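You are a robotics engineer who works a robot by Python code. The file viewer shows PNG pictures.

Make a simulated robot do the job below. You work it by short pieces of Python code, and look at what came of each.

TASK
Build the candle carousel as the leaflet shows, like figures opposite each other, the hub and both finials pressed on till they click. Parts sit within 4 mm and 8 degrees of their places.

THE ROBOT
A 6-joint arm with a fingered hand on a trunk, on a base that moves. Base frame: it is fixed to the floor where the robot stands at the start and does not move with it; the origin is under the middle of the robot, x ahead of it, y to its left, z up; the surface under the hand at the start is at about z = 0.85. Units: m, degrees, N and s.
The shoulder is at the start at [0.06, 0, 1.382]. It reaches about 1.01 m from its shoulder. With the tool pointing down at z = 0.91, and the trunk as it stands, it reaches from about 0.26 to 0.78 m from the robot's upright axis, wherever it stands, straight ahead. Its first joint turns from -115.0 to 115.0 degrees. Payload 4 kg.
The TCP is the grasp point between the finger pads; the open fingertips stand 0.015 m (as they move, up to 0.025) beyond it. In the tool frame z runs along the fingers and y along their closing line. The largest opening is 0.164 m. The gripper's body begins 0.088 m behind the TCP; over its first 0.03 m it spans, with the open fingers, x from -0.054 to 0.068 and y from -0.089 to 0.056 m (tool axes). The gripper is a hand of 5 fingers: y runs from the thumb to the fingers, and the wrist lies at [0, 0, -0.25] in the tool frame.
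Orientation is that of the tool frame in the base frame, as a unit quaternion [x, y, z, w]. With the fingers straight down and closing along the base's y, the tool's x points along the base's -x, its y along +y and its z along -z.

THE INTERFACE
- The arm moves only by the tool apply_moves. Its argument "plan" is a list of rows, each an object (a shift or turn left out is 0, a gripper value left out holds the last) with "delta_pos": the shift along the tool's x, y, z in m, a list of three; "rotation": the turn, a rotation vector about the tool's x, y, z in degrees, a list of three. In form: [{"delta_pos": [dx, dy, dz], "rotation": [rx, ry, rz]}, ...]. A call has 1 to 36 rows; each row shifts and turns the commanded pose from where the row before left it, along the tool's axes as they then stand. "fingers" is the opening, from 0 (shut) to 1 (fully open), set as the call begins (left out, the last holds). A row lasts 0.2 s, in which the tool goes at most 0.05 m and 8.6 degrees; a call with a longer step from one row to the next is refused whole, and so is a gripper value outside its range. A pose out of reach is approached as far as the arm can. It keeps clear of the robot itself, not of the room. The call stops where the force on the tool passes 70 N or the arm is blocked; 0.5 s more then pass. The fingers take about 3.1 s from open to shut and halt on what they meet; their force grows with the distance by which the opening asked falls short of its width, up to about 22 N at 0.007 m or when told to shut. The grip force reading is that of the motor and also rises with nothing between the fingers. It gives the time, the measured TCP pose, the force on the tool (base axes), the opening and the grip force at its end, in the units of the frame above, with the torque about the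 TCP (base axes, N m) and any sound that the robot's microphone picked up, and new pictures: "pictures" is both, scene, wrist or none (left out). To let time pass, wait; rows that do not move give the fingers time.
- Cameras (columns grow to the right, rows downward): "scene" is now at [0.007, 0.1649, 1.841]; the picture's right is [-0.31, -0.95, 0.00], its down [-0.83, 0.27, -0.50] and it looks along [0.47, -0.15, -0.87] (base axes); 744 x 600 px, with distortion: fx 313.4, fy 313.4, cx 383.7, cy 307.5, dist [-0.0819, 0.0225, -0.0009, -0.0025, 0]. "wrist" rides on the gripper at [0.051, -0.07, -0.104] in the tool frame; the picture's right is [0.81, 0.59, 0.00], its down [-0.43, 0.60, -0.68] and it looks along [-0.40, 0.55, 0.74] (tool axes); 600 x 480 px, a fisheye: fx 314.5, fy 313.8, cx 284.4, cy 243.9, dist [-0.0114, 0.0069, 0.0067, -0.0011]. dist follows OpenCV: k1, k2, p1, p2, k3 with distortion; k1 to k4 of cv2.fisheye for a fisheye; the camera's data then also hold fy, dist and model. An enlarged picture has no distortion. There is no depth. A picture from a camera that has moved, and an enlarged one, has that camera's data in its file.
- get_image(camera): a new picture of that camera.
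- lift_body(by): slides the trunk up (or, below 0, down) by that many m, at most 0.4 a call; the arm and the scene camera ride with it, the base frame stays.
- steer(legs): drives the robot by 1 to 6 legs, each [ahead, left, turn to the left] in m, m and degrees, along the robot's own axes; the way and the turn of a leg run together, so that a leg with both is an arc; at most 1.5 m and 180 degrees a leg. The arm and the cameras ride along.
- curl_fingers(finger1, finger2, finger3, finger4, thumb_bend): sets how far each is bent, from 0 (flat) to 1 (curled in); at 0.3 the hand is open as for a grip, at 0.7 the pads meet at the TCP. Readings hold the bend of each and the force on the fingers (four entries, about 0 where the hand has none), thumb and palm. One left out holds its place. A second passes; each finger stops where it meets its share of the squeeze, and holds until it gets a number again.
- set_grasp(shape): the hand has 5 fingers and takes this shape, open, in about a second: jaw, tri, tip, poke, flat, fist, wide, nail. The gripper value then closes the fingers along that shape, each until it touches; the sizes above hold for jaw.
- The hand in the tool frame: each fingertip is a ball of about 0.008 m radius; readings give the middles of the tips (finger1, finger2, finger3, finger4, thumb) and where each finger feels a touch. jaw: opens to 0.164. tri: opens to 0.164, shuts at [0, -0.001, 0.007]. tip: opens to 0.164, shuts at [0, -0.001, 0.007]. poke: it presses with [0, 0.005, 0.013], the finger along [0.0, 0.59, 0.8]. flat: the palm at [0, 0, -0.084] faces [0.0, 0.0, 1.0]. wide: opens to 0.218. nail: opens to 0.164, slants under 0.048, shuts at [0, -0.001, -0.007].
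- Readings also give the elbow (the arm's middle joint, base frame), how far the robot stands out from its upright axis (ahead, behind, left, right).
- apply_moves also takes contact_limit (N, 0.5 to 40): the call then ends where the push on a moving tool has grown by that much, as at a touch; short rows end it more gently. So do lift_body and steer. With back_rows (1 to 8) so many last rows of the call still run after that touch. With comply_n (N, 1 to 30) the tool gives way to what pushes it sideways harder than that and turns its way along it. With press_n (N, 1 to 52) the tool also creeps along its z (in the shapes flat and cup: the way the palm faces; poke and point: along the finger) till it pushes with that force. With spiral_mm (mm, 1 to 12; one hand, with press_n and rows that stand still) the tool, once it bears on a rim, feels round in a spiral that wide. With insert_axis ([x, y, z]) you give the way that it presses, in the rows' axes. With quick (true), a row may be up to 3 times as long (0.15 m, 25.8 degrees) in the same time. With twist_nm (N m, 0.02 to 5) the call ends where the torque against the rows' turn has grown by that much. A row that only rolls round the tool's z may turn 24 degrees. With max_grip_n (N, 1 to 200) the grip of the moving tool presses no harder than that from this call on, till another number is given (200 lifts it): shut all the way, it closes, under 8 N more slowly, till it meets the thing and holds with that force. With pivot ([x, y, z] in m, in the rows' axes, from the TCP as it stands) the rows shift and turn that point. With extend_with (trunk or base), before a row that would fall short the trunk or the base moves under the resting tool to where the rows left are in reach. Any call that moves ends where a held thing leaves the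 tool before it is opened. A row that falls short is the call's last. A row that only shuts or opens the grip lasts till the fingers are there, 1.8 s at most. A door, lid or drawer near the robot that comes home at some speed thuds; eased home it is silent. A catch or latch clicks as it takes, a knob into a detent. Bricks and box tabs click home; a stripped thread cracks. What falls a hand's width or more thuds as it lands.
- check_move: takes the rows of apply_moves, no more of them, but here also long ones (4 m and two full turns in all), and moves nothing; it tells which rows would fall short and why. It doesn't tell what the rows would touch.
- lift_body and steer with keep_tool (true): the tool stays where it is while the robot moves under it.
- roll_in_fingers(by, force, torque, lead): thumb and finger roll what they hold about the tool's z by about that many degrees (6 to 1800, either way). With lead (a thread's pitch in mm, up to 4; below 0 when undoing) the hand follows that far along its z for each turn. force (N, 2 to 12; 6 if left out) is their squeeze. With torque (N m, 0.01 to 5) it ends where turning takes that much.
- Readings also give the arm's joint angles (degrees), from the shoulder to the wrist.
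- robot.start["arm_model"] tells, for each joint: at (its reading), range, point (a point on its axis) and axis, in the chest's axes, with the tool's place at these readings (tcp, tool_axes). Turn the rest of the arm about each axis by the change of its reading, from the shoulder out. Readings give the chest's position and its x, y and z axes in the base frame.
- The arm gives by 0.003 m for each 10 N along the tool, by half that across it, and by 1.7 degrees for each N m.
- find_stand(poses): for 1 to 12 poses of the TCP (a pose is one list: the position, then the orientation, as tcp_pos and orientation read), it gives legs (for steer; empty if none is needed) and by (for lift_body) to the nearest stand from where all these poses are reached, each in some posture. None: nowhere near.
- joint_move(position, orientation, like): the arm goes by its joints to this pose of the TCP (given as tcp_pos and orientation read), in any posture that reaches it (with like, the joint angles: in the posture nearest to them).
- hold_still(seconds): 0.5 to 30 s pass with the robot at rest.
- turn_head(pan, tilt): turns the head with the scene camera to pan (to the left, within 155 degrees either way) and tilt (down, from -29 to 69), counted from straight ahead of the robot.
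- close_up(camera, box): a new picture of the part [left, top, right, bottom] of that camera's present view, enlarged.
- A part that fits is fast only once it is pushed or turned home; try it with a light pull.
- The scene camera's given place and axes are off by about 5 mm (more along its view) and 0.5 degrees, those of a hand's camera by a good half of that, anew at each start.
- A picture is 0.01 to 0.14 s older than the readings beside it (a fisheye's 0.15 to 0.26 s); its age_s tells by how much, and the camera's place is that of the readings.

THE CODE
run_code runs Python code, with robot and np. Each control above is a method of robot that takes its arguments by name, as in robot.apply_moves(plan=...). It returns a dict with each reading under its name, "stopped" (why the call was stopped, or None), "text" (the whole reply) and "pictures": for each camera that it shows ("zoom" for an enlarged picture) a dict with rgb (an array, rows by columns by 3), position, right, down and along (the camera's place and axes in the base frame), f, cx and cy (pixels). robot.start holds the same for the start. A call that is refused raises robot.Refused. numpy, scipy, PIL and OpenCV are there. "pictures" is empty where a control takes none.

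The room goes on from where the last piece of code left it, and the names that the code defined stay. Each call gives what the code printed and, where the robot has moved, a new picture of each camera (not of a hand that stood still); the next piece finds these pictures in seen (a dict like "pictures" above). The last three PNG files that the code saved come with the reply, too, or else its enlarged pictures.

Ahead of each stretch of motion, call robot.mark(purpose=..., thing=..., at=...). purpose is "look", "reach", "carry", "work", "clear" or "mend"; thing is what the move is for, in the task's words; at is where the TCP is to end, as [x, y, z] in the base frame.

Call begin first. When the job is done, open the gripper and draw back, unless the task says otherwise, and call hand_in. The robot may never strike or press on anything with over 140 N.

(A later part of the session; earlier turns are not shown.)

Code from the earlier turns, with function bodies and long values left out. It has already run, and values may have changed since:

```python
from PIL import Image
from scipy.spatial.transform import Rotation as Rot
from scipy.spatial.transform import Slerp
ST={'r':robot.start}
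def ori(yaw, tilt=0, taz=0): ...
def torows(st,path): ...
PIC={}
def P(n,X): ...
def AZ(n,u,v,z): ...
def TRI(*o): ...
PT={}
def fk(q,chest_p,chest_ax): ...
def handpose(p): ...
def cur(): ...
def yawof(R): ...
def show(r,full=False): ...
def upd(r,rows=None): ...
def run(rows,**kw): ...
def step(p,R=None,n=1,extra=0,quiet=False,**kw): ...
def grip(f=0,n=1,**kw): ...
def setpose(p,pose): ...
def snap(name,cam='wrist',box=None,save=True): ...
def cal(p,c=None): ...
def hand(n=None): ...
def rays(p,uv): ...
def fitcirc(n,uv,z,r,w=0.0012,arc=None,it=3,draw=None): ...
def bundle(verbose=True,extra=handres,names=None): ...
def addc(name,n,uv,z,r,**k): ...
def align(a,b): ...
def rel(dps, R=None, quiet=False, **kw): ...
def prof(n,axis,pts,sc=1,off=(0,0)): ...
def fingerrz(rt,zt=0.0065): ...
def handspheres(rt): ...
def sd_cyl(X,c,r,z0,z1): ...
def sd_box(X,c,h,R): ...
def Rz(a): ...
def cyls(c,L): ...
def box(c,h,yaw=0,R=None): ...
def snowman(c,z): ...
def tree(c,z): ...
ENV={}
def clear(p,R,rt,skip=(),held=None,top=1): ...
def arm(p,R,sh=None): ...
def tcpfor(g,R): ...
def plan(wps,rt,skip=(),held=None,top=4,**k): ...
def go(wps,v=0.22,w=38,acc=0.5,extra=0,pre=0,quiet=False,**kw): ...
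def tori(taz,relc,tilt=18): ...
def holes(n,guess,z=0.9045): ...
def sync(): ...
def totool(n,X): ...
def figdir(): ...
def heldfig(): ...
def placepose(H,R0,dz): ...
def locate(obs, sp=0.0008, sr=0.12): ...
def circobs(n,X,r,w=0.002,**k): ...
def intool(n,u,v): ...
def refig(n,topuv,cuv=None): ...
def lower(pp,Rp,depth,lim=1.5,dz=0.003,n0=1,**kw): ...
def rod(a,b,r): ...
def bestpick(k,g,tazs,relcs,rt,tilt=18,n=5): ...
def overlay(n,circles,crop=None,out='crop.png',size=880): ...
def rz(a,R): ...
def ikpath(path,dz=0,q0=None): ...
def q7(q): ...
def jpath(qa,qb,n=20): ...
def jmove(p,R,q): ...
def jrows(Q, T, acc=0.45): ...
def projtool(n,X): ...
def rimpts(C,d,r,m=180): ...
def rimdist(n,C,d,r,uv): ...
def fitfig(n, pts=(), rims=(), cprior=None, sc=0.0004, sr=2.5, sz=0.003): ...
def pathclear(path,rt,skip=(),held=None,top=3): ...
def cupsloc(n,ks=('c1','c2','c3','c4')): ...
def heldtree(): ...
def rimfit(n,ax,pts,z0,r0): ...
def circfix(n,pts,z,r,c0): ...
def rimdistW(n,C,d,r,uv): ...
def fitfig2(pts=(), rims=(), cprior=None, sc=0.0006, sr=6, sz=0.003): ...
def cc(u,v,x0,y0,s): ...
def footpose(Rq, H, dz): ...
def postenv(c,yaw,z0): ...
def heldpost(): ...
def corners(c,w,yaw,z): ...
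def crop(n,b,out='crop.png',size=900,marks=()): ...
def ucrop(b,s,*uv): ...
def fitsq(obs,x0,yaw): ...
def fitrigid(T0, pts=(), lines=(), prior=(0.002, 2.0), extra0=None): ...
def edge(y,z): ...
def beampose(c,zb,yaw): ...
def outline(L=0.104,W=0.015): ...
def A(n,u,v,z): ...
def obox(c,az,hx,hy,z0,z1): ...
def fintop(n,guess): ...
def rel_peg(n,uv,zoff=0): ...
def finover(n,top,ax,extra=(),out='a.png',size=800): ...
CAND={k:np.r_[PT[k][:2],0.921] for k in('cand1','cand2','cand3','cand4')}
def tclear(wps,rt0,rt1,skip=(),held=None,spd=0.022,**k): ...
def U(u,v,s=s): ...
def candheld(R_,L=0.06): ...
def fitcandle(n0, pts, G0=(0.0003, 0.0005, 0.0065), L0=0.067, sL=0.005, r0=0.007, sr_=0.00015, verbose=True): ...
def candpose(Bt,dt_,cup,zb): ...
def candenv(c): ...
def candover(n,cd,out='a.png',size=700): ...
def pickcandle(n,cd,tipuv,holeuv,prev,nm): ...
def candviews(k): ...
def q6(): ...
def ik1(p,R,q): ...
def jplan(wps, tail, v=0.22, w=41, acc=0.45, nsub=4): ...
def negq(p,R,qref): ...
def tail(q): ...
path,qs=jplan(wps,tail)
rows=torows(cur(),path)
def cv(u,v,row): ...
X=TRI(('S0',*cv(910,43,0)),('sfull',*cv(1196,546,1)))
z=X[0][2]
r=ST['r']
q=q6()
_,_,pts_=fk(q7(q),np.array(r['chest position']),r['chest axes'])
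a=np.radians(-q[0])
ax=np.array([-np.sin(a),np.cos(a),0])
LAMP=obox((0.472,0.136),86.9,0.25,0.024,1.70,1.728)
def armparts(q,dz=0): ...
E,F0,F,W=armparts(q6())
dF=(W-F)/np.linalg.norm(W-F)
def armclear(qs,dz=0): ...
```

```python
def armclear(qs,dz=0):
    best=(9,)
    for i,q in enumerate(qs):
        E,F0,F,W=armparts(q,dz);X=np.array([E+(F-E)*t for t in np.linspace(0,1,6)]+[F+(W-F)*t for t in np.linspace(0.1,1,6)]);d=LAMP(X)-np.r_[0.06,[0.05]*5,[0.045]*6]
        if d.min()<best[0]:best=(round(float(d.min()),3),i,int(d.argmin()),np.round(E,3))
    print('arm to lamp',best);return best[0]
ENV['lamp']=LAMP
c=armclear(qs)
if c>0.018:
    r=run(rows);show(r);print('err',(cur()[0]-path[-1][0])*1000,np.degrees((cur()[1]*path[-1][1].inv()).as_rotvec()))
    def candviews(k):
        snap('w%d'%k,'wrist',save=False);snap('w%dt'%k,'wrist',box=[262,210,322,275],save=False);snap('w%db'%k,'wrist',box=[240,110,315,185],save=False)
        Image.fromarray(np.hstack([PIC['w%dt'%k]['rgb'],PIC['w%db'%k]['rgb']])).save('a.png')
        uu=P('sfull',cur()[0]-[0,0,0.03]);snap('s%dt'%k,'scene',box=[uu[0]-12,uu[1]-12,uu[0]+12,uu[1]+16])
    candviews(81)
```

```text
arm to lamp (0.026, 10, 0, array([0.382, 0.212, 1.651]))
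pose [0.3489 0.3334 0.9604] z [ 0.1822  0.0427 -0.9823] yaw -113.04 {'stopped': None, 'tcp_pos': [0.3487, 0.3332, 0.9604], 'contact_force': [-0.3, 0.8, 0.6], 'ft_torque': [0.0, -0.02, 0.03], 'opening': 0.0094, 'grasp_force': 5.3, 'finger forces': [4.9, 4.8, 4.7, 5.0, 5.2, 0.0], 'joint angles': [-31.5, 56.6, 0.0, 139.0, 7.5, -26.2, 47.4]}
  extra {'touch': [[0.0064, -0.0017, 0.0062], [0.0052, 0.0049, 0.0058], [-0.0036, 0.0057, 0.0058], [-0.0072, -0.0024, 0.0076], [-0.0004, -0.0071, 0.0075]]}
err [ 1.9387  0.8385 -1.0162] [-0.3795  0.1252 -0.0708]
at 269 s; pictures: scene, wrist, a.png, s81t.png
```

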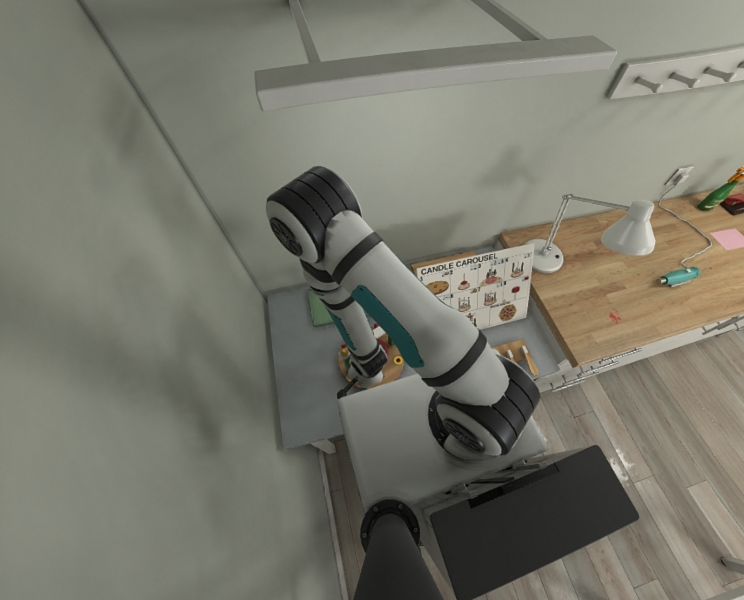

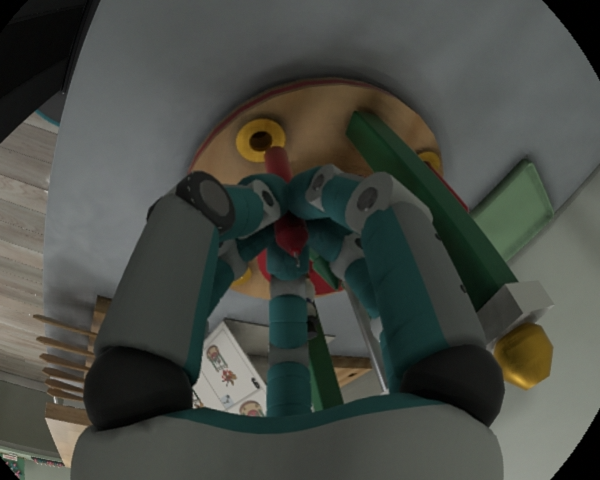

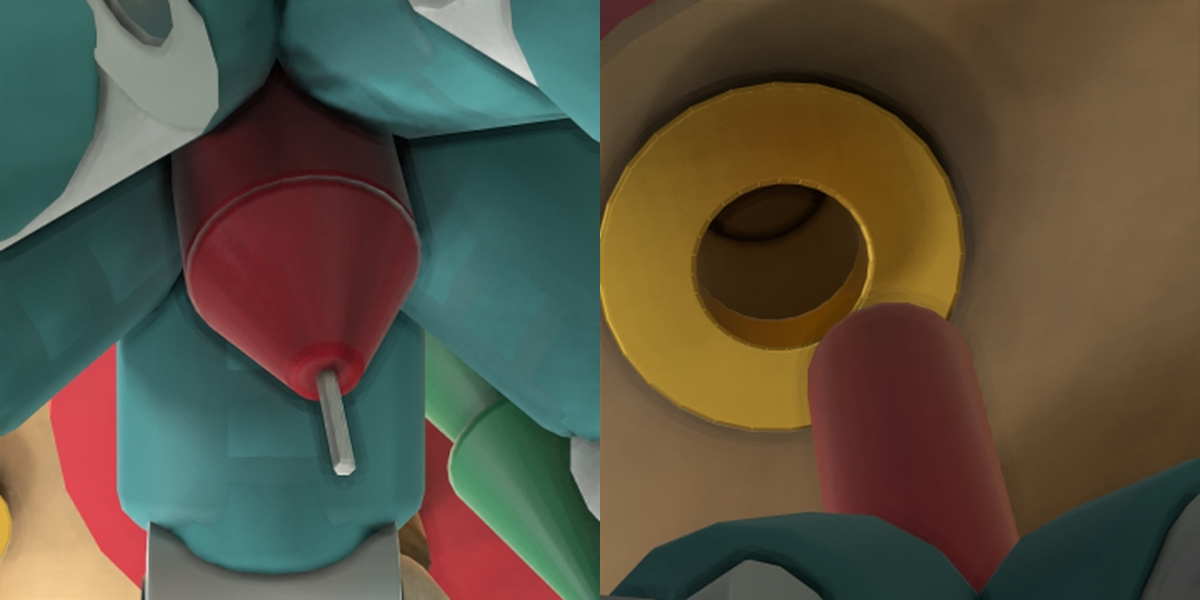

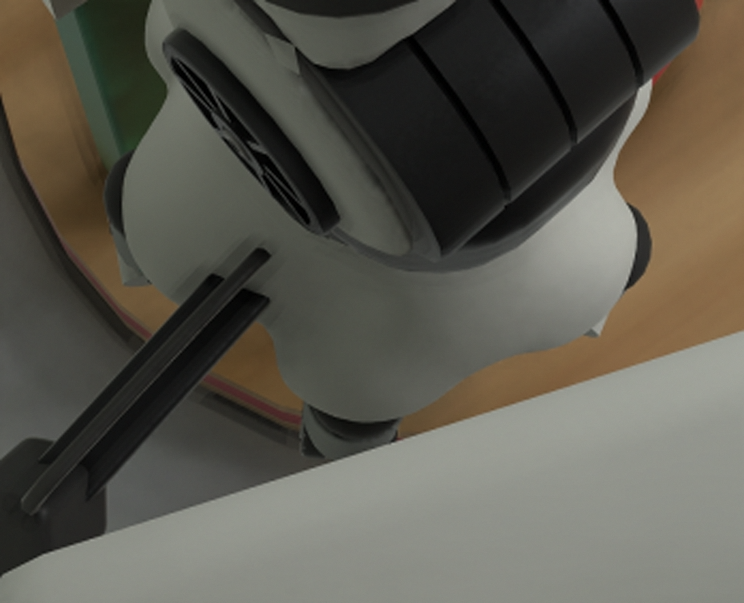

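```python
obs=[circobs('w81b',PT['c3'],0.0076,w=0.0025)]
locate(obs,sr=0.05)
pts=[('w81t','tip',344,468)]+[('w81t','sh',u,v) for u,v in[(190,258),(215,215),(265,186),(320,178),(375,188),(410,217)]]+[('w81t','sil',u,v) for u,v in[(172,165),(186,270),(395,145),(416,230)]]
pts+=[('w81b','bot',u,v) for u,v in[(214,348),(234,325),(268,306),(305,303),(338,314),(362,338)]]+[('w81b','sil',u,v) for u,v in[(208,380),(223,505),(370,355),(416,530)]]
Bt2,dt2=fitcandle('w81t',pts,L0=0.0722,sL=0.0005)
pp,Rp=candpose(Bt2,dt2,'c3',0.881);print(pp,Rp.apply([0,0,1]),[clear(pp-[0,0,z],Rp,0.0135,top=2) for z in(0,0.022)],clear(pp-[0,0,0.022],Rp,0.021,top=3))
```

```text
w81b [181.2 269.2] [0.3477 0.3326 0.8765] 7.62 0.81
locate ('wrist', 140) [0.37 0.26 0.03] [ 0. -0.  0.] res mm [0.03]
shoulder [0.3501 0.3337 0.9648] tilt deg [3.98 0.55] L 0.0723 r 0.00692 bottom [0.3551 0.3344 0.8927] 
 res [ 0.2  0.7 -0.5  0.7  0.7 -0.1 -0.7  0.6  1.3 -0.8  0.2  0.5 -0.1  0.7 -0.2 -0.  -0.1  0.  -0.4 -2.1  0.7 -0.7 -0.3  0.4  0.4  0.   0.9  0.1 -0.5] 
 sd [0.28 0.29 0.39 0.17 0.19 0.49 0.04]
[0.347  0.3327 0.9489] [ 0.1135  0.0332 -0.993 ] [[(7.6, 'beam', 1), (13.2, 'post2', 1)], [(9.1, 'beam', 1), (13.2, 'post2', 1)]] [(9.1, 'beam', 1), (9.1, 'post2', 1), (11.0, 'figD', 2)]
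at 269 s; pictures: none, as the robot has not moved
```

```python
sync()
r=lower(pp,Rp,0.027,lim=1.8,dz=0.003,n0=4)
snap('w82y','wrist',box=[208,100,348,285])
```

```text
pose [0.3458 0.3331 0.9455] z [ 0.1131  0.0323 -0.9931] yaw -113.15 {'stopped': "stopped in row 7: the force on the tool changed by as much as was asked; the commanded pose now lies on the row's line, as far along as the tool got", 'tcp_pos': [0.3462, 0.3334, 0.9463], 'contact_force': [-0.2, 0.5, 0.8], 'ft_torque': [-0.02, -0.03, -0.01], 'opening': 0.0106, 'grasp_force': 4.8, 'finger forces': [5.0, 4.6, 4.8, 5.7, 5.4, 0.0], 'joint angles': [-30.1, 58.3, 0.0, 136.1, 4.2, -21.2, 49.1]}
  extra {'touch': [[0.0069, -0.0017, 0.0063], [0.0051, 0.0061, 0.0054], [-0.0043, 0.0054, 0.0056], [-0.0056, -0.0018, 0.0066], [0.0003, -0.0066, 0.0062]], 'stopped in row 7': "the force on the tool changed by as much as was asked; the commanded pose now lies on the row's line, as far along as the tool got"}
  sank mm [-1.2192  0.4128 -3.3832]
at 271 s; pictures: scene, wrist, w82y.png
```

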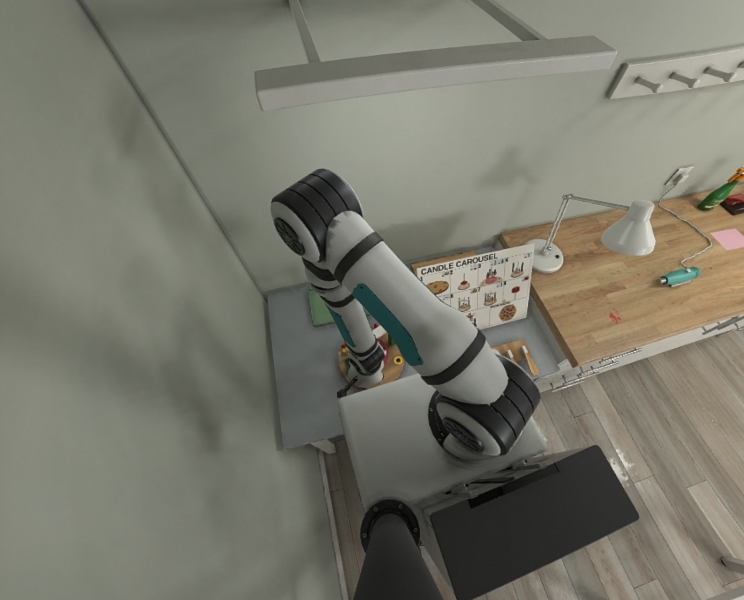

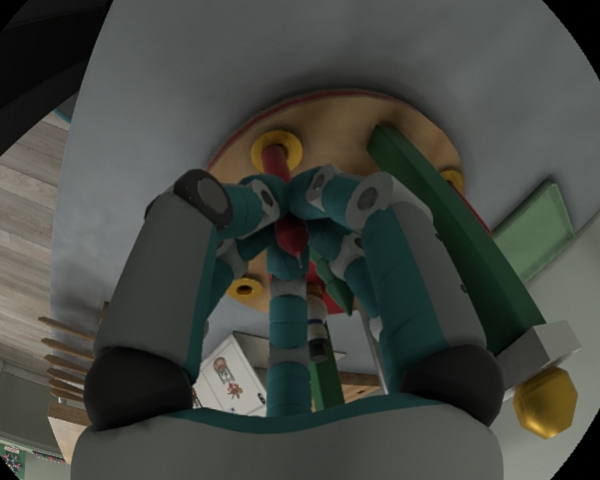

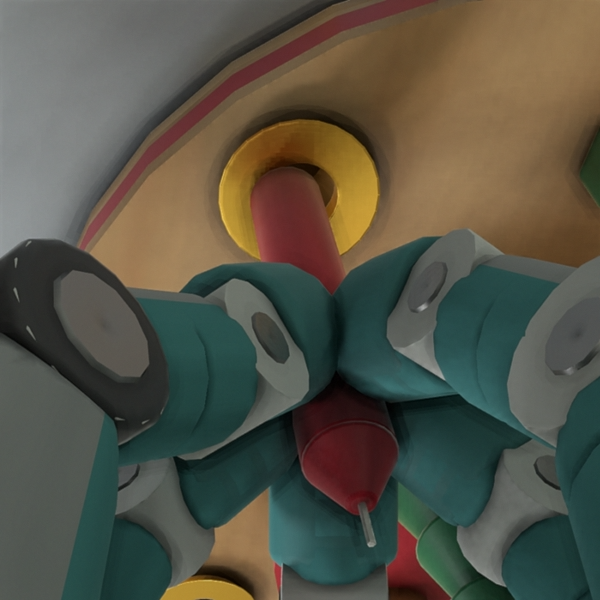

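```python
snap('w82b','wrist',box=[240,115,315,190],save=False)
u,c,rr,q=fitcirc('w82b',P('w82b',PT['c3']),0.8765,0.0155,w=0.003,it=4);print(u,c,rr,q)
uu=P('w82y',PT['c4']);snap('w82','wrist',save=False);uu=P('w82',PT['c4']);snap('w82c','wrist',box=[uu[0]-22,uu[1]-22,uu[0]+22,uu[1]+22],save=False)
o4=circobs('w82c',PT['c4'],0.0076,w=0.003)
locate([('w82b',PT['c3'],u[0],u[1]),o4],sr=0.06)
hp,hR=hand('w82b');B=hp+hR.apply(Bt2);print(hp,B)
overlay('w82b',[(PT['c3'],0.0076,(0,255,0)),(PT['c3'],0.0155,(0,255,0)),(B,0.007,(0,0,255))],out='a.png',size=800)
```

```text
[298.4272 325.843 ] [0.3472 0.3343 0.8765] 0.01572471154325123 0.7222222222222222
   w82c [301.7 292.1] [0.3879 0.2075 0.8765] 7.43 0.97
locate ('wrist', 142) [ 0.86 -1.28 -0.02] [-0.   -0.01  0.01] res mm [0.15 0.09]
[0.3467 0.3318 0.9455] [0.3478 0.3319 0.8776]
at 271 s; pictures: a.png
```

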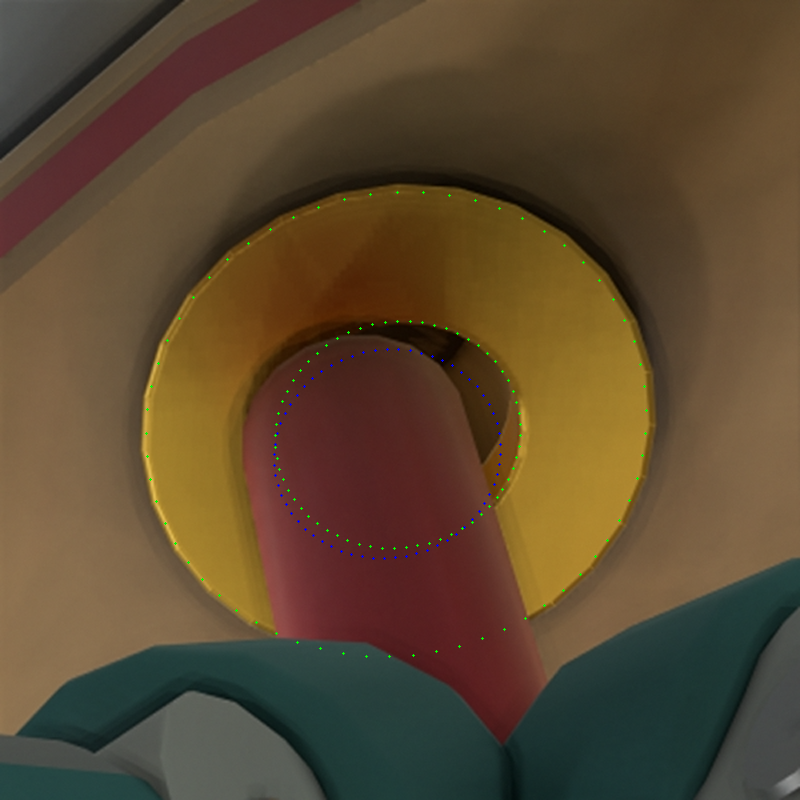

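```python
snap('w82t','wrist',box=[262,210,322,275])
s=800/600
bot=[('w82b','bot',*U(u,v,s)) for u,v in[(250,408),(280,364),(330,339),(380,336),(425,355),(458,388)]]+[('w82b','sil',*U(u,v,s)) for u,v in[(243,450),(273,630),(470,430),(545,675)]]
print(circfix('w82b',[b[2:] for b in bot[:6]],0.8768,0.0068,np.array([0.346,0.331])))
```

```text
circle [0.3458 0.3317] [ 0.9  0.5 -0.7 -0.2 -0.5  1.5 -0.2  0.7]
[0.3458 0.3317 0.8768]
at 271 s; pictures: w82t.png
```

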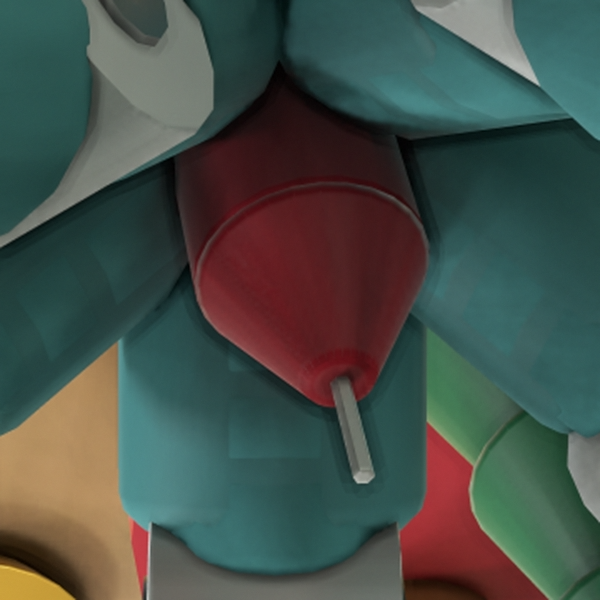

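```python
sync();p0,R0=cur()
G=p0+R0.apply([0.0003,0.0005,0.0065]);Bn=np.array([0.3458,0.3317,0.8768]);d=(Bn-G)/np.linalg.norm(Bn-G);print(np.degrees(d[:2]))
pp,Rp=candpose(R0.inv().apply(Bn-p0),R0.inv().apply(d),'c3',0.8783);print(pp-p0,clear(pp,Rp,0.0135,top=2))
r=lower(pp,Rp,0.024,lim=1.8,dz=0.002,n0=2)
snap('w83y','wrist',box=[208,100,348,285])
```

```text
[-2.0149 -0.3886]
[-0.0001  0.0007  0.0015] [(10.6, 'beam', 1), (14.6, 'post2', 1)]
pose [0.3479 0.3327 0.9268] z [ 0.1472  0.0391 -0.9883] yaw -113.03 {'stopped': "stopped in row 14: the force on the tool changed by as much as was asked; the commanded pose now lies on the row's line, as far along as the tool got", 'tcp_pos': [0.3469, 0.3323, 0.9265], 'contact_force': [-0.7, 1.4, 2.1], 'ft_torque': [-0.01, 0.02, 0.0], 'opening': 0.0103, 'grasp_force': 5.5, 'finger forces': [5.2, 4.8, 4.3, 5.7, 5.3, 0.1], 'joint angles': [-30.8, 62.6, 0.0, 134.2, 5.5, -25.4, 48.6]}
  extra {'touch': [[0.0071, -0.0022, 0.0055], [0.0045, 0.0054, 0.0062], [-0.0039, 0.0065, 0.0069], [-0.006, -0.0017, 0.0073], [0.0006, -0.007, 0.0065]], 'stopped in row 14': "the force on the tool changed by as much as was asked; the commanded pose now lies on the row's line, as far along as the tool got"}
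  sank mm [  1.3057   0.2144 -20.2481]
at 275 s; pictures: scene, wrist, w83y.png
```

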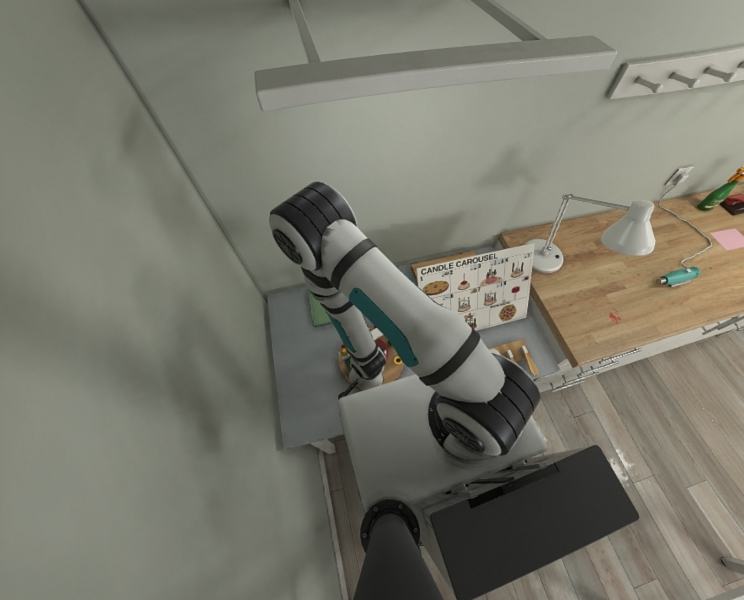

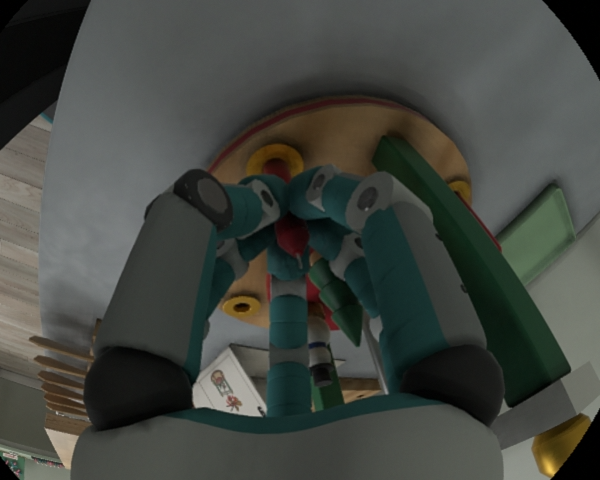

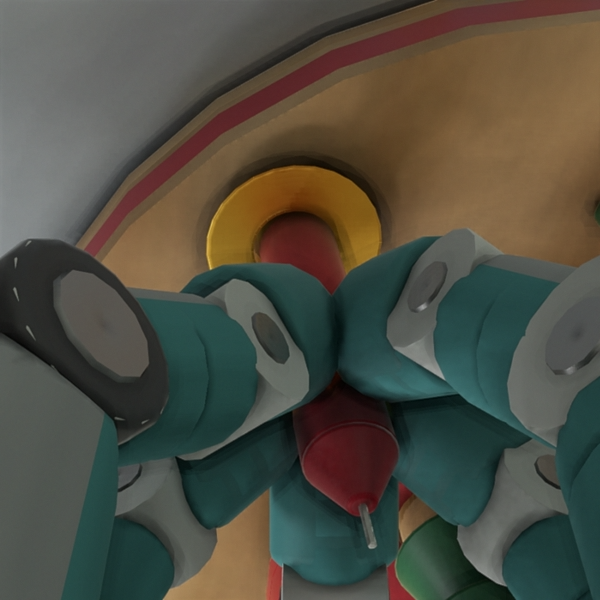

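```python
robot.mark(purpose='clear',thing='candle',at=[0.34,0.335,1.0])
r=grip(0.16,max_grip_n=200)
ENV['candle_c3']=candenv(PT['c3'])
def jplan2(wps,v=0.22,w=41,acc=0.45,nsub=4):
    # waypoint (pos,Rot,speed,cross): cross=+1/-1 goes by the joints to that wrist branch
    p0,R0=cur();q=ik1(p0,R0,q6());Q=[q];T=[0]
    for wp in wps:
        p,R=np.array(wp[0],float),wp[1];vv=wp[2] if len(wp)>2 and wp[2] else v
        dt=max(np.linalg.norm(p-p0)/vv,np.degrees((R0.inv()*R).magnitude())/w);sl=Slerp([0,1],Rot.concatenate([R0,R]))
        if len(wp)>3:
            s_=q.copy();s_[5]+=s_[3];s_[3]=0;s_[4]=12*wp[3];q=ik1(p,R,s_);Q.append(q);T.append(T[-1]+dt)
        else:
            for t in np.linspace(0,1,nsub+1)[1:]:
                q=ik1(p0+(p-p0)*t,sl(t),q);Q.append(q);T.append(T[-1]+dt/nsub)
        p0,R0=p,R
    path,qs=jrows(Q,T,acc);return path,qs
def jcheck(path,qs,rt,held=None,skip=(),top=8,showq=True):
    if showq:print(np.round(qs[::2]).astype(int).tolist())
    pathclear([cur()]+path,rt,skip=skip,held=held,top=top);armclear(qs)
    rows=torows(cur(),path);print(len(rows),'rows; max',round(max(np.linalg.norm(x['rotation']) for x in rows),2),round(max(np.linalg.norm(x['delta_pos']) for x in rows),3),robot.check_move(plan=rows[:36])['text'].split('\nfingertips')[0]);return rows
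p0,R0=cur()
Rk=ori(-252,12,48);pk=tcpfor(CAND['cand1'],Rk)
wps=[(p0+[-0.003,-0.001,0.035],R0,0.09),(np.r_[0.335,0.331,1.0],ori(-114,7,209),0.15),(np.r_[0.375,0.34,1.115],ori(-122,0),0.18,1),(np.r_[0.50,0.335,1.135],ori(-160,0)),(np.r_[0.668,0.17,1.06],ori(-220,7,48)),(np.r_[0.666,-0.03,1.03],ori(-250,8,60)),(pk+[0.003,0.01,0.07],Rk,0.2),(pk+[0,0,0.04],Rk,0.08)]
path,qs=jplan2(wps);rows=jcheck(path,qs,0.0215);print(clear(pk,Rk,0.0215,skip=('cand1',),top=3),arm(pk,Rk)[:2])
```

```text
pose [0.348  0.3327 0.9266] z [ 0.148   0.039  -0.9882] yaw -113.03 {'stopped': None, 'tcp_pos': [0.347, 0.3323, 0.9262], 'contact_force': [0.9, 0.3, 1.0], 'ft_torque': [0.03, 0.0, -0.01], 'opening': 0.026, 'grasp_force': 0.0, 'finger forces': [0.0, 0.0, 0.0, 0.0, 0.0, 0.1], 'joint angles': [-30.8, 62.6, 0.0, 134.2, 5.5, -25.5, 48.6]}
  extra {'mean force': [-0.02, 0.09, 0.77]}
  tips [[0.0198, -0.0059, 0.0069], [0.0123, 0.017, 0.0071], [-0.0121, 0.016, 0.0069], [-0.0198, -0.0074, 0.007], [0.0001, -0.0206, 0.006]]
[[-31, 62, 135, 5, -25, 48], [-31, 56, 138, 5, -23, 49], [-29, 45, 143, 1, -14, 54], [-28, 32, 142, 0, 4, 57], [-25, 26, 138, 0, 16, 65], [-22, 28, 130, 0, 22, 77], [-18, 32, 122, -1, 27, 91], [-12, 38, 114, -3, 30, 103], [-7, 45, 104, -6, 34, 116], [-2, 52, 93, -7, 39, 128], [3, 57, 85, -8, 42, 138], [11, 60, 82, -10, 41, 145], [18, 65, 75, -12, 42, 149], [25, 71, 65, -13, 47, 146], [29, 79, 52, -15, 52, 142], [30, 83, 47, -15, 53, 141]]
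clearance [(1.5, 'beam', 1, 4), (4.3, 'leafback', 2, 22), (4.7, 'candle_c3', 4, 0), (9.2, 'post2', 1, 0), (10.2, 'figD', 2, 0), (10.5, 'finA', 1, 6), (11.8, 'cand1', 4, 32), (14.0, 'platform', 2, 0)]
arm to lamp (0.027, 17, 0, array([0.381, 0.219, 1.65 ]))
32 rows; max 8.2 0.044 every row is in reach
[(7.1, 'leafback', 2), (17.8, 'wall', 7), (30.1, 'stand', 4)] (np.float64(0.7380581863192479), np.float64(58.51051737965104))
at 276 s; pictures: scene, wrist
```

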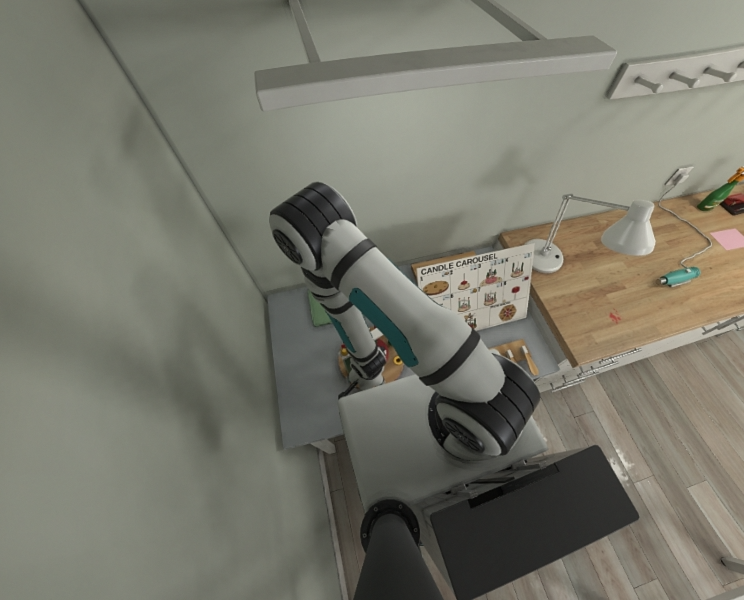

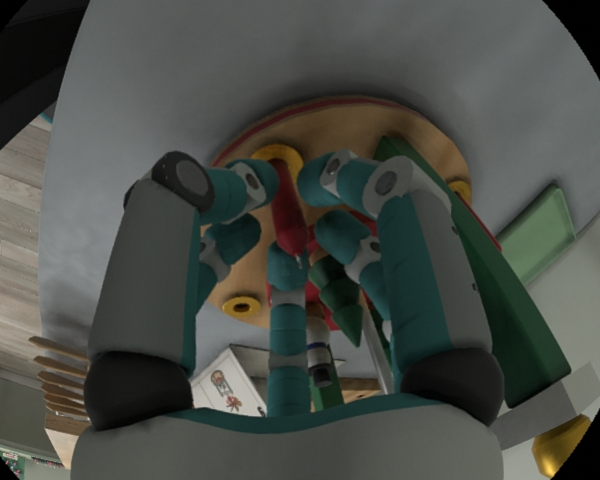

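```python
wps=[(p0+[-0.003,-0.001,0.033],R0,0.09),(np.r_[0.327,0.328,0.99],ori(-114,6,209),0.13),(np.r_[0.336,0.334,1.075],ori(-118,2,29),0.18,1),(np.r_[0.39,0.34,1.125],ori(-127,0)),(np.r_[0.50,0.335,1.125],ori(-160,0)),(np.r_[0.67,0.17,1.06],ori(-220,7,48)),(np.r_[0.668,-0.03,1.03],ori(-250,8,60)),(pk+[0.003,0.01,0.07],Rk,0.2),(pk+[0,0,0.04],Rk,0.08)]
path,qs=jplan2(wps);rows=jcheck(path,qs,0.0215)
```

```text
[[-31, 62, 135, 5, -25, 48], [-31, 56, 138, 5, -23, 49], [-30, 46, 143, 1, -13, 54], [-29, 32, 143, 1, 6, 58], [-25, 25, 138, 0, 17, 65], [-22, 28, 130, 0, 22, 78], [-18, 33, 121, -1, 26, 91], [-12, 39, 113, -4, 29, 104], [-7, 45, 104, -6, 33, 116], [-2, 53, 93, -7, 39, 128], [3, 58, 85, -8, 42, 138], [11, 61, 81, -10, 41, 145], [18, 65, 75, -12, 43, 149], [25, 71, 64, -13, 47, 146], [29, 79, 52, -15, 52, 142], [30, 83, 47, -15, 53, 141]]
clearance [(4.7, 'candle_c3', 4, 0), (6.3, 'leafback', 2, 22), (7.6, 'beam', 1, 3), (9.2, 'post2', 1, 0), (10.2, 'figD', 2, 0), (11.8, 'cand1', 4, 32), (14.0, 'platform', 2, 0), (14.4, 'wall', 7, 28)]
arm to lamp (0.027, 17, 0, array([0.383, 0.219, 1.647]))
32 rows; max 8.2 0.044 every row is in reach
at 276 s; pictures: scene, wrist
```

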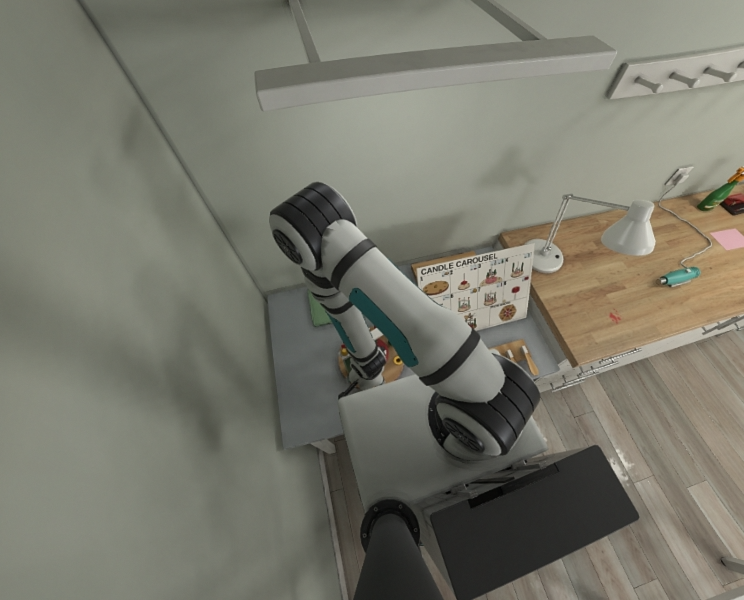

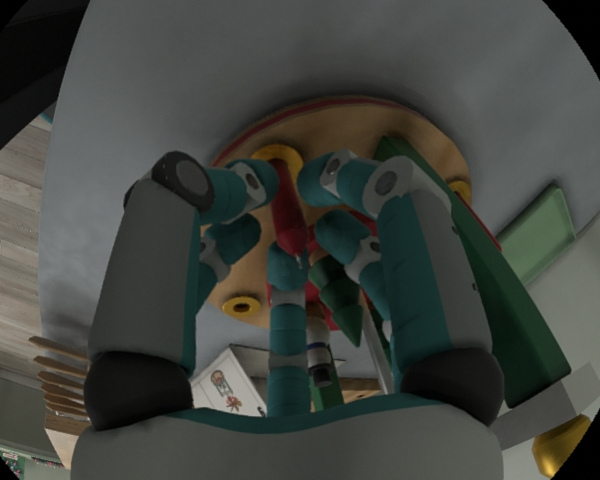

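```python
wps[0]=(p0+[-0.003,-0.001,0.033],ori(-113,10,197),0.09)
path,qs=jplan2(wps);rows=jcheck(path,qs,0.0215,showq=False)
robot.mark(purpose='reach',thing='candle',at=[float(x) for x in pk])
def runp(rows,path,**kw):
    r=run(rows,**kw);show(r);print('err',(cur()[0]-path[-1][0])*1000,np.degrees((cur()[1]*path[-1][1].inv()).as_rotvec()));return r
r=runp(rows,path)
snap('w84','wrist',save=False);snap('w84z','wrist',box=[218,115,338,235],save=False);candover('w84z','cand1',size=600)
snap('s84','scene',box=[328,312,408,396])
```

```text
clearance [(4.7, 'candle_c3', 4, 0), (6.3, 'leafback', 2, 22), (8.3, 'beam', 1, 3), (9.2, 'post2', 1, 0), (10.2, 'figD', 2, 0), (11.8, 'cand1', 4, 32), (14.0, 'platform', 2, 0), (14.4, 'wall', 7, 28)]
arm to lamp (0.027, 17, 0, array([0.383, 0.219, 1.647]))
32 rows; max 8.2 0.044 every row is in reach
pose [ 0.6504 -0.1902  0.9658] z [-0.1358 -0.1533 -0.9788] yaw 108.07 {'stopped': None, 'tcp_pos': [0.6506, -0.1895, 0.9657], 'contact_force': [0.3, -0.7, 0.2], 'ft_torque': [0.0, 0.03, 0.04], 'opening': 0.0262, 'grasp_force': 0.1, 'finger forces': [0.0, 0.0, 0.0, 0.0, 0.0, 0.0], 'joint angles': [30.3, 82.2, 0.0, 49.7, -14.9, 51.3, 141.3]}
err [-3.1705 -0.374  -1.5879] [ 0.0789 -0.1833  0.074 ]
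at 283 s; pictures: scene, wrist, a.png, s84.png
```

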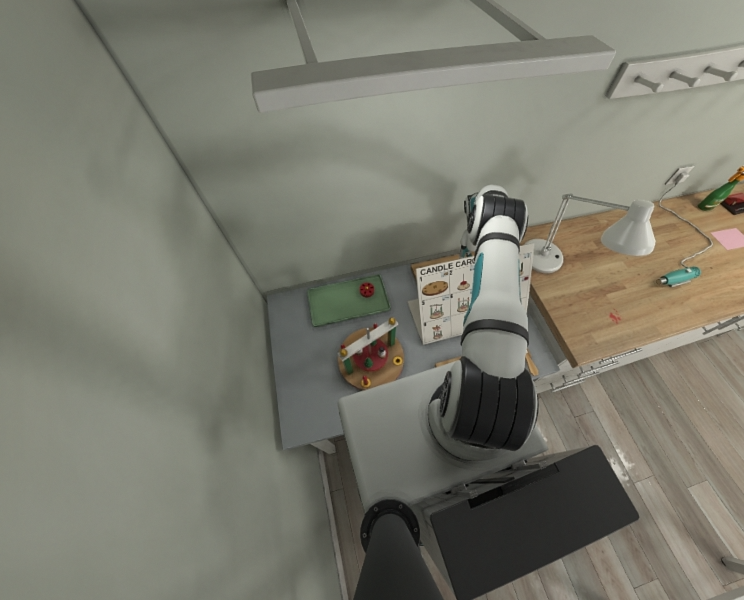

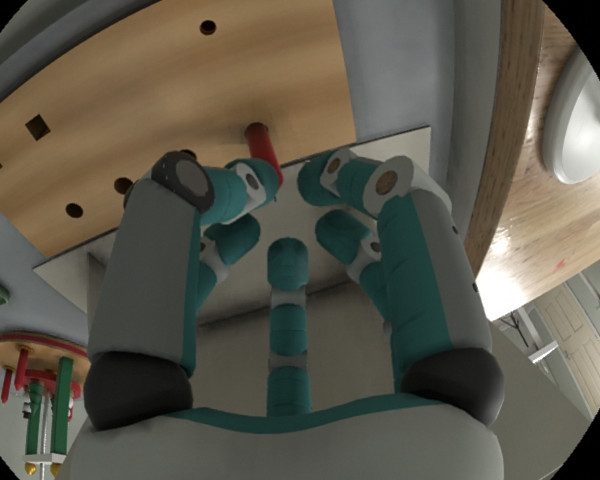

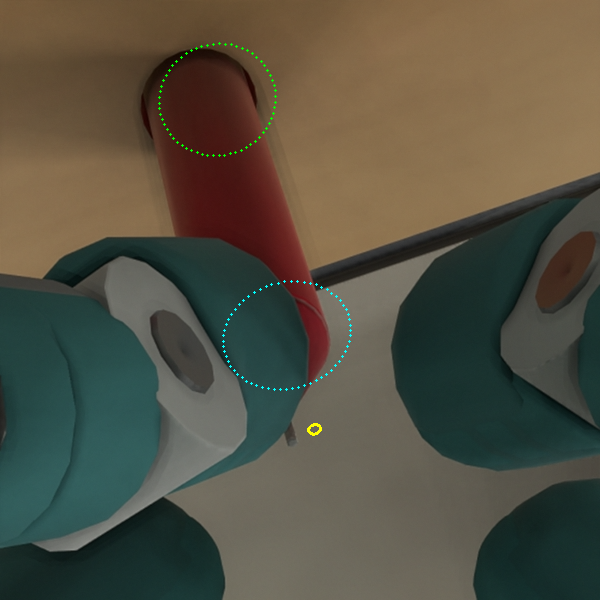

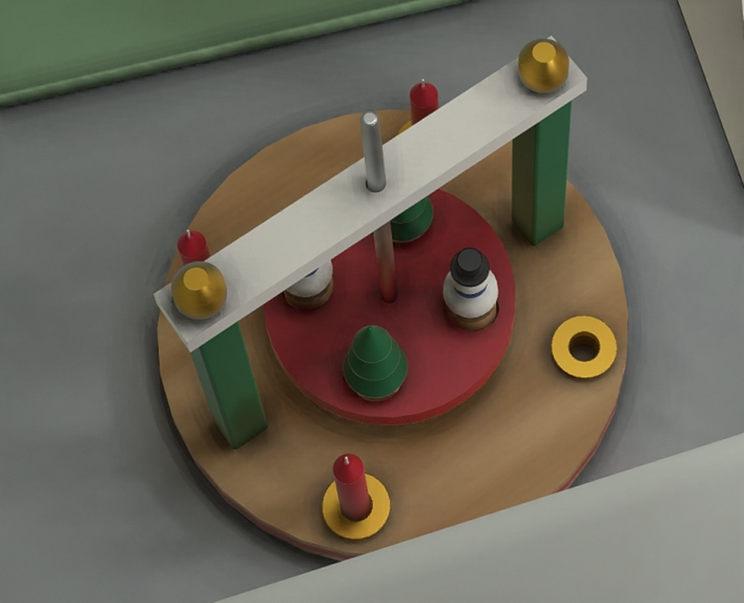

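```python
u,c,rr,q=fitcirc('w84z',(198,106),0.8765,0.0078,w=0.0012,arc=(-120,70));print(u,c,rr,q)
snap('w84h','wrist',box=[54,190,94,230],save=False)
u4,c4_,rr,q=fitcirc('w84h',(300,305),0.8765,0.0078,w=0.003,it=4);print(u4,c4_,rr,q)
locate([('w84z',PT['cand1'],292,442),('w84z',np.r_[PT['cand1'][:2],0.8765],u[0],u[1]),('w84h',np.r_[PT['cand4'][:2],0.8765],*u4)],sp=0.002,sr=0.15)
sync();print(cur()[0],pk)
go([(pk+[0,0,0.024],Rk,0.06),(pk,Rk,0.07)],acc=0.3)
snap('w85z','wrist',box=[218,135,338,275],save=False);candover('w85z','cand1',size=600)
```

```text
[198.6463 105.0994] [ 0.653  -0.1883  0.8765] 0.007738087897752124 0.9166666666666666
[320.6342 316.2576] [ 0.6605 -0.0383  0.8765] 0.0077443459155987805 1.0
locate ('wrist', 146) [ 0.2  -2.62 -0.99] [0.11 0.17 0.06] res mm [0.4  0.31 0.13]
[ 0.6503 -0.1927  0.9651] [ 0.6535 -0.1898  0.9274]
pose [ 0.654  -0.1892  0.9275] z [-0.1387 -0.1529 -0.9785] yaw 107.74 {'stopped': None, 'tcp_pos': [0.6545, -0.1883, 0.9278], 'contact_force': [-0.3, -0.3, -0.4], 'ft_torque': [0.01, 0.03, 0.01], 'opening': 0.0262, 'grasp_force': 0.1, 'finger forces': [0.0, 0.0, 0.1, 0.0, 0.1, 0.0], 'joint angles': [29.9, 89.4, 0.0, 41.4, -14.6, 52.6, 141.6]}
  err mm [0.4977 0.5906 0.1603] deg [ 0.0567 -0.0646 -0.2547]
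at 285 s; pictures: scene, wrist, a.png
```

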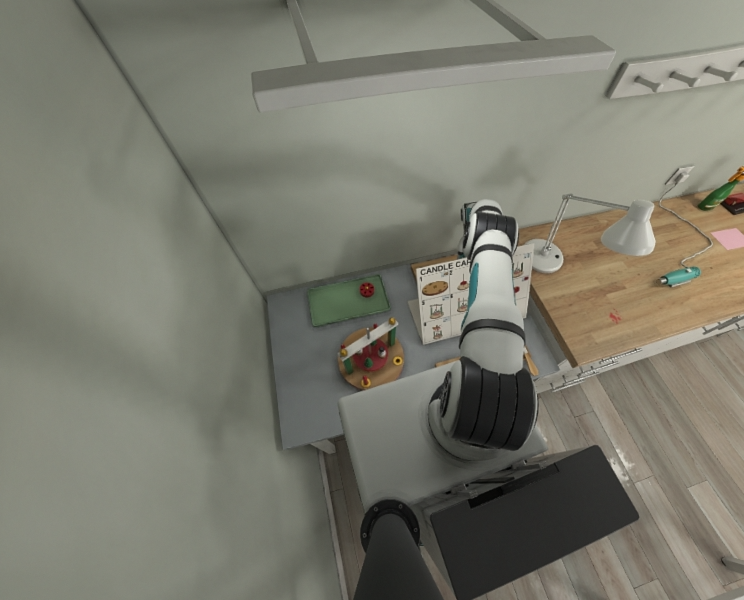

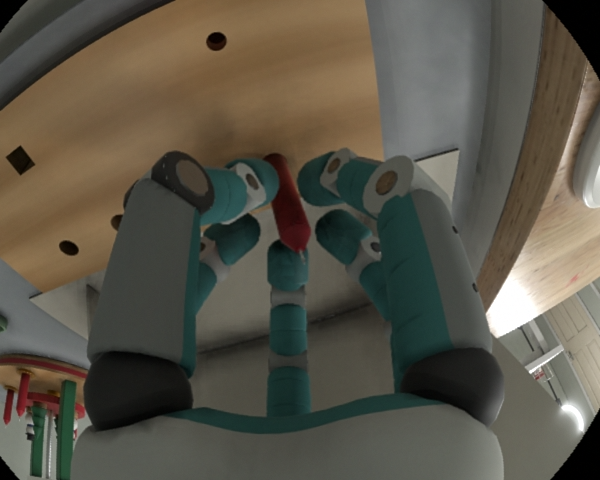

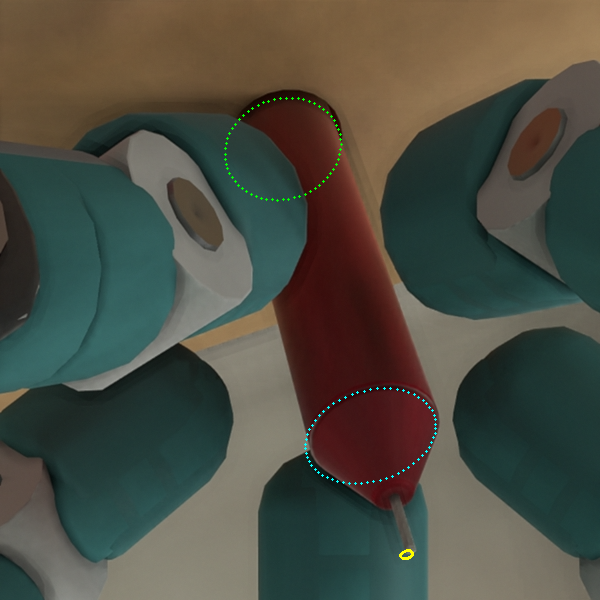

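```python
r=grip(0,max_grip_n=5)
if r['grasp_force']<3.5: r=grip(0)
ENV.pop('cand1',None)
CH=candheld(Rk,0.064)
Rc=ori(-98,9.5,202);pc=tcpfor(np.r_[PT['c4'][:2],0.921],Rc)
p0,R0=cur()
wps=[(p0+[0,0,0.03],R0,0.07),(p0+[0.008,0.02,0.08],R0,0.15),(np.r_[0.667,0.0,1.03],ori(-240,7,62)),(np.r_[0.668,0.17,1.08],ori(-205,6,48)),(np.r_[0.52,0.225,1.15],ori(-150,0)),(np.r_[0.40,0.205,1.15],ori(-118,0)),(np.r_[0.365,0.2,1.09],ori(-104,4,0),0.17),(np.r_[0.368,0.2,0.995],ori(-98,6,182),0.16,-1),(pc+[0,0,0.034],Rc,0.085)]
path,qs=jplan2(wps);rows=jcheck(path,qs,0.0135,held=CH,top=10);print(clear(pc,Rc,0.021,top=4));print(np.round(qs[-10:],1))
```

```text
pose [ 0.6541 -0.1885  0.9277] z [-0.1386 -0.1518 -0.9787] yaw 107.64 {'stopped': None, 'tcp_pos': [0.6541, -0.1874, 0.9277], 'contact_force': [-0.5, 0.3, -0.4], 'ft_torque': [0.02, 0.0, 0.0], 'opening': 0.011, 'grasp_force': 4.8, 'finger forces': [4.8, 5.2, 4.4, 5.4, 4.4, 0.0], 'joint angles': [29.9, 89.5, 0.0, 41.3, -14.6, 52.6, 141.7]}
  extra {'mean force': [-0.02, -0.1, 0.13], 'touch': [[0.0073, -0.0018, 0.0063], [0.0036, 0.0058, 0.0064], [-0.0043, 0.0056, 0.0059], [-0.0063, -0.0028, 0.0068], [-0.0005, -0.0078, 0.0067]]}
  tips [[0.0121, -0.0039, 0.0054], [0.0076, 0.0103, 0.0074], [-0.006, 0.01, 0.0067], [-0.0126, -0.0043, 0.0076], [0.0004, -0.0132, 0.0061]]
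[[30, 89, 41, -15, 53, 141], [30, 85, 45, -15, 53, 142], [28, 77, 54, -14, 52, 143], [23, 69, 68, -13, 46, 143], [16, 63, 79, -11, 41, 142], [9, 58, 84, -9, 40, 133], [2, 54, 88, -7, 42, 122], [-1, 48, 97, -6, 39, 109], [-2, 40, 108, -5, 34, 93], [-3, 33, 117, -2, 30, 76], [-4, 26, 127, 0, 27, 59], [-3, 20, 138, 0, 22, 42], [-2, 21, 145, 0, 16, 25], [-2, 32, 145, 0, 5, 14], [-1, 45, 143, -1, -13, 11], [0, 53, 140, -6, -21, 14], [0, 56, 138, -9, -23, 16]]
clearance [(-19.7, 'stand', 9, 0), (4.3, 'table', 9, 0), (9.6, 'beam', 1, 33), (10.4, 'wall', 7, 6), (12.0, 'leafback', 2, 11), (16.1, 'base', 9, 33), (17.7, 'post1', 1, 33), (21.5, 'figC', 1, 33), (21.6, 'finB', 5, 33), (27.9, 'platform', 9, 33)]
arm to lamp (0.024, 14, 0, array([0.383, 0.196, 1.651]))
33 rows; max 8.2 0.044 every row is in reach
[(9.8, 'figC', 1), (13.0, 'beam', 1), (13.8, 'post1', 1), (15.4, 'platform', 0)]
[[ -2.6  18.8 142.2  -0.   19.2  33.3]
 [ -2.1  20.9 144.5   0.3  15.9  25.1]
 [ -1.7  25.9 144.9   0.4  11.6  18.7]
 [ -1.6  32.3 144.6   0.3   4.6  14.4]
 [ -1.5  39.  144.    0.1  -4.4  12.2]
 [ -1.4  45.4 143.1  -0.6 -13.   11. ]
 [ -1.   50.  141.7  -2.9 -18.3  11.9]
 [ -0.2  53.2 139.9  -6.3 -21.1  14.2]
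 [  0.3  55.1 138.5  -8.6 -22.5  15.8]
 [  0.4  55.7 138.1  -9.2 -22.9  16.3]]
at 286 s; pictures: scene, wrist
```

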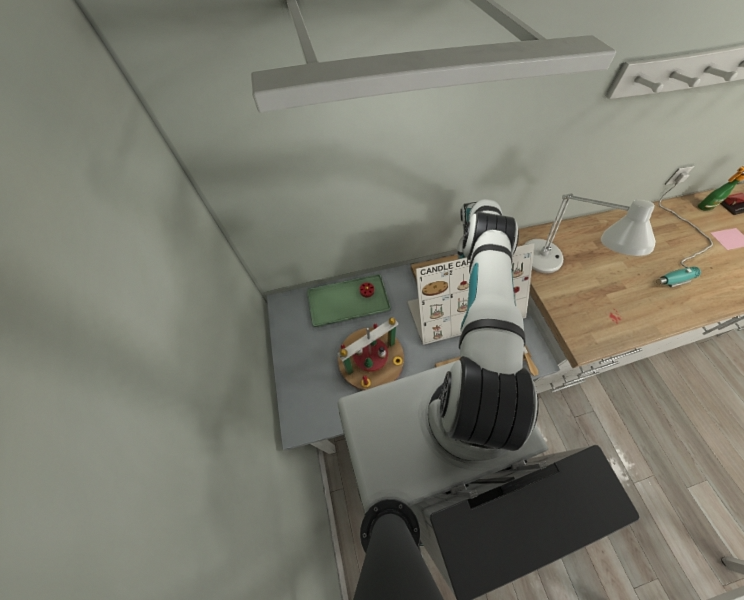

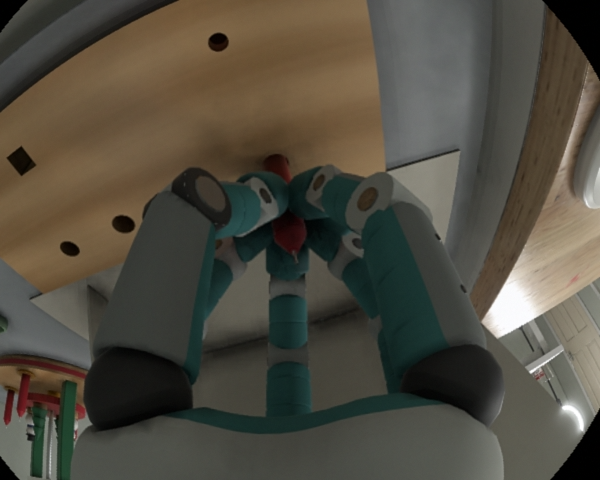

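```python
wps[1]=(p0+[0.002,0.02,0.08],R0,0.15);wps[2]=(np.r_[0.664,0.0,1.03],ori(-240,7,66))
path,qs=jplan2(wps);rows=jcheck(path,qs,0.0135,held=CH,top=6,showq=False)
robot.mark(purpose='carry',thing='candle',at=[float(x) for x in pc])
r=runp(rows,path)
candviews(86)
```

```text
clearance [(-19.7, 'stand', 9, 0), (4.3, 'table', 9, 0), (9.6, 'beam', 1, 33), (10.0, 'leafback', 2, 10), (15.8, 'wall', 7, 5), (16.1, 'base', 9, 33)]
arm to lamp (0.024, 14, 0, array([0.383, 0.196, 1.651]))
33 rows; max 8.2 0.044 every row is in reach
pose [0.3881 0.2075 0.961 ] z [ 0.1517  0.056  -0.9868] yaw -98.1 {'stopped': None, 'tcp_pos': [0.3885, 0.2068, 0.9618], 'contact_force': [0.7, -0.6, -0.4], 'ft_torque': [0.02, 0.01, 0.01], 'opening': 0.0103, 'grasp_force': 5.1, 'finger forces': [5.2, 4.8, 3.9, 5.0, 5.0, 0.0], 'joint angles': [0.2, 55.9, 0.0, 138.0, -8.6, -22.9, 16.0]}
  extra {'touch': [[0.0071, -0.0018, 0.006], [0.0057, 0.0051, 0.0065], [-0.0036, 0.0055, 0.0066], [-0.0075, -0.0029, 0.0073], [0.0003, -0.0078, 0.0067]]}
err [ 0.3614  1.5136 -0.4246] [-0.3211  0.0842 -0.1266]
at 294 s; pictures: scene, wrist, a.png, s86t.png
```

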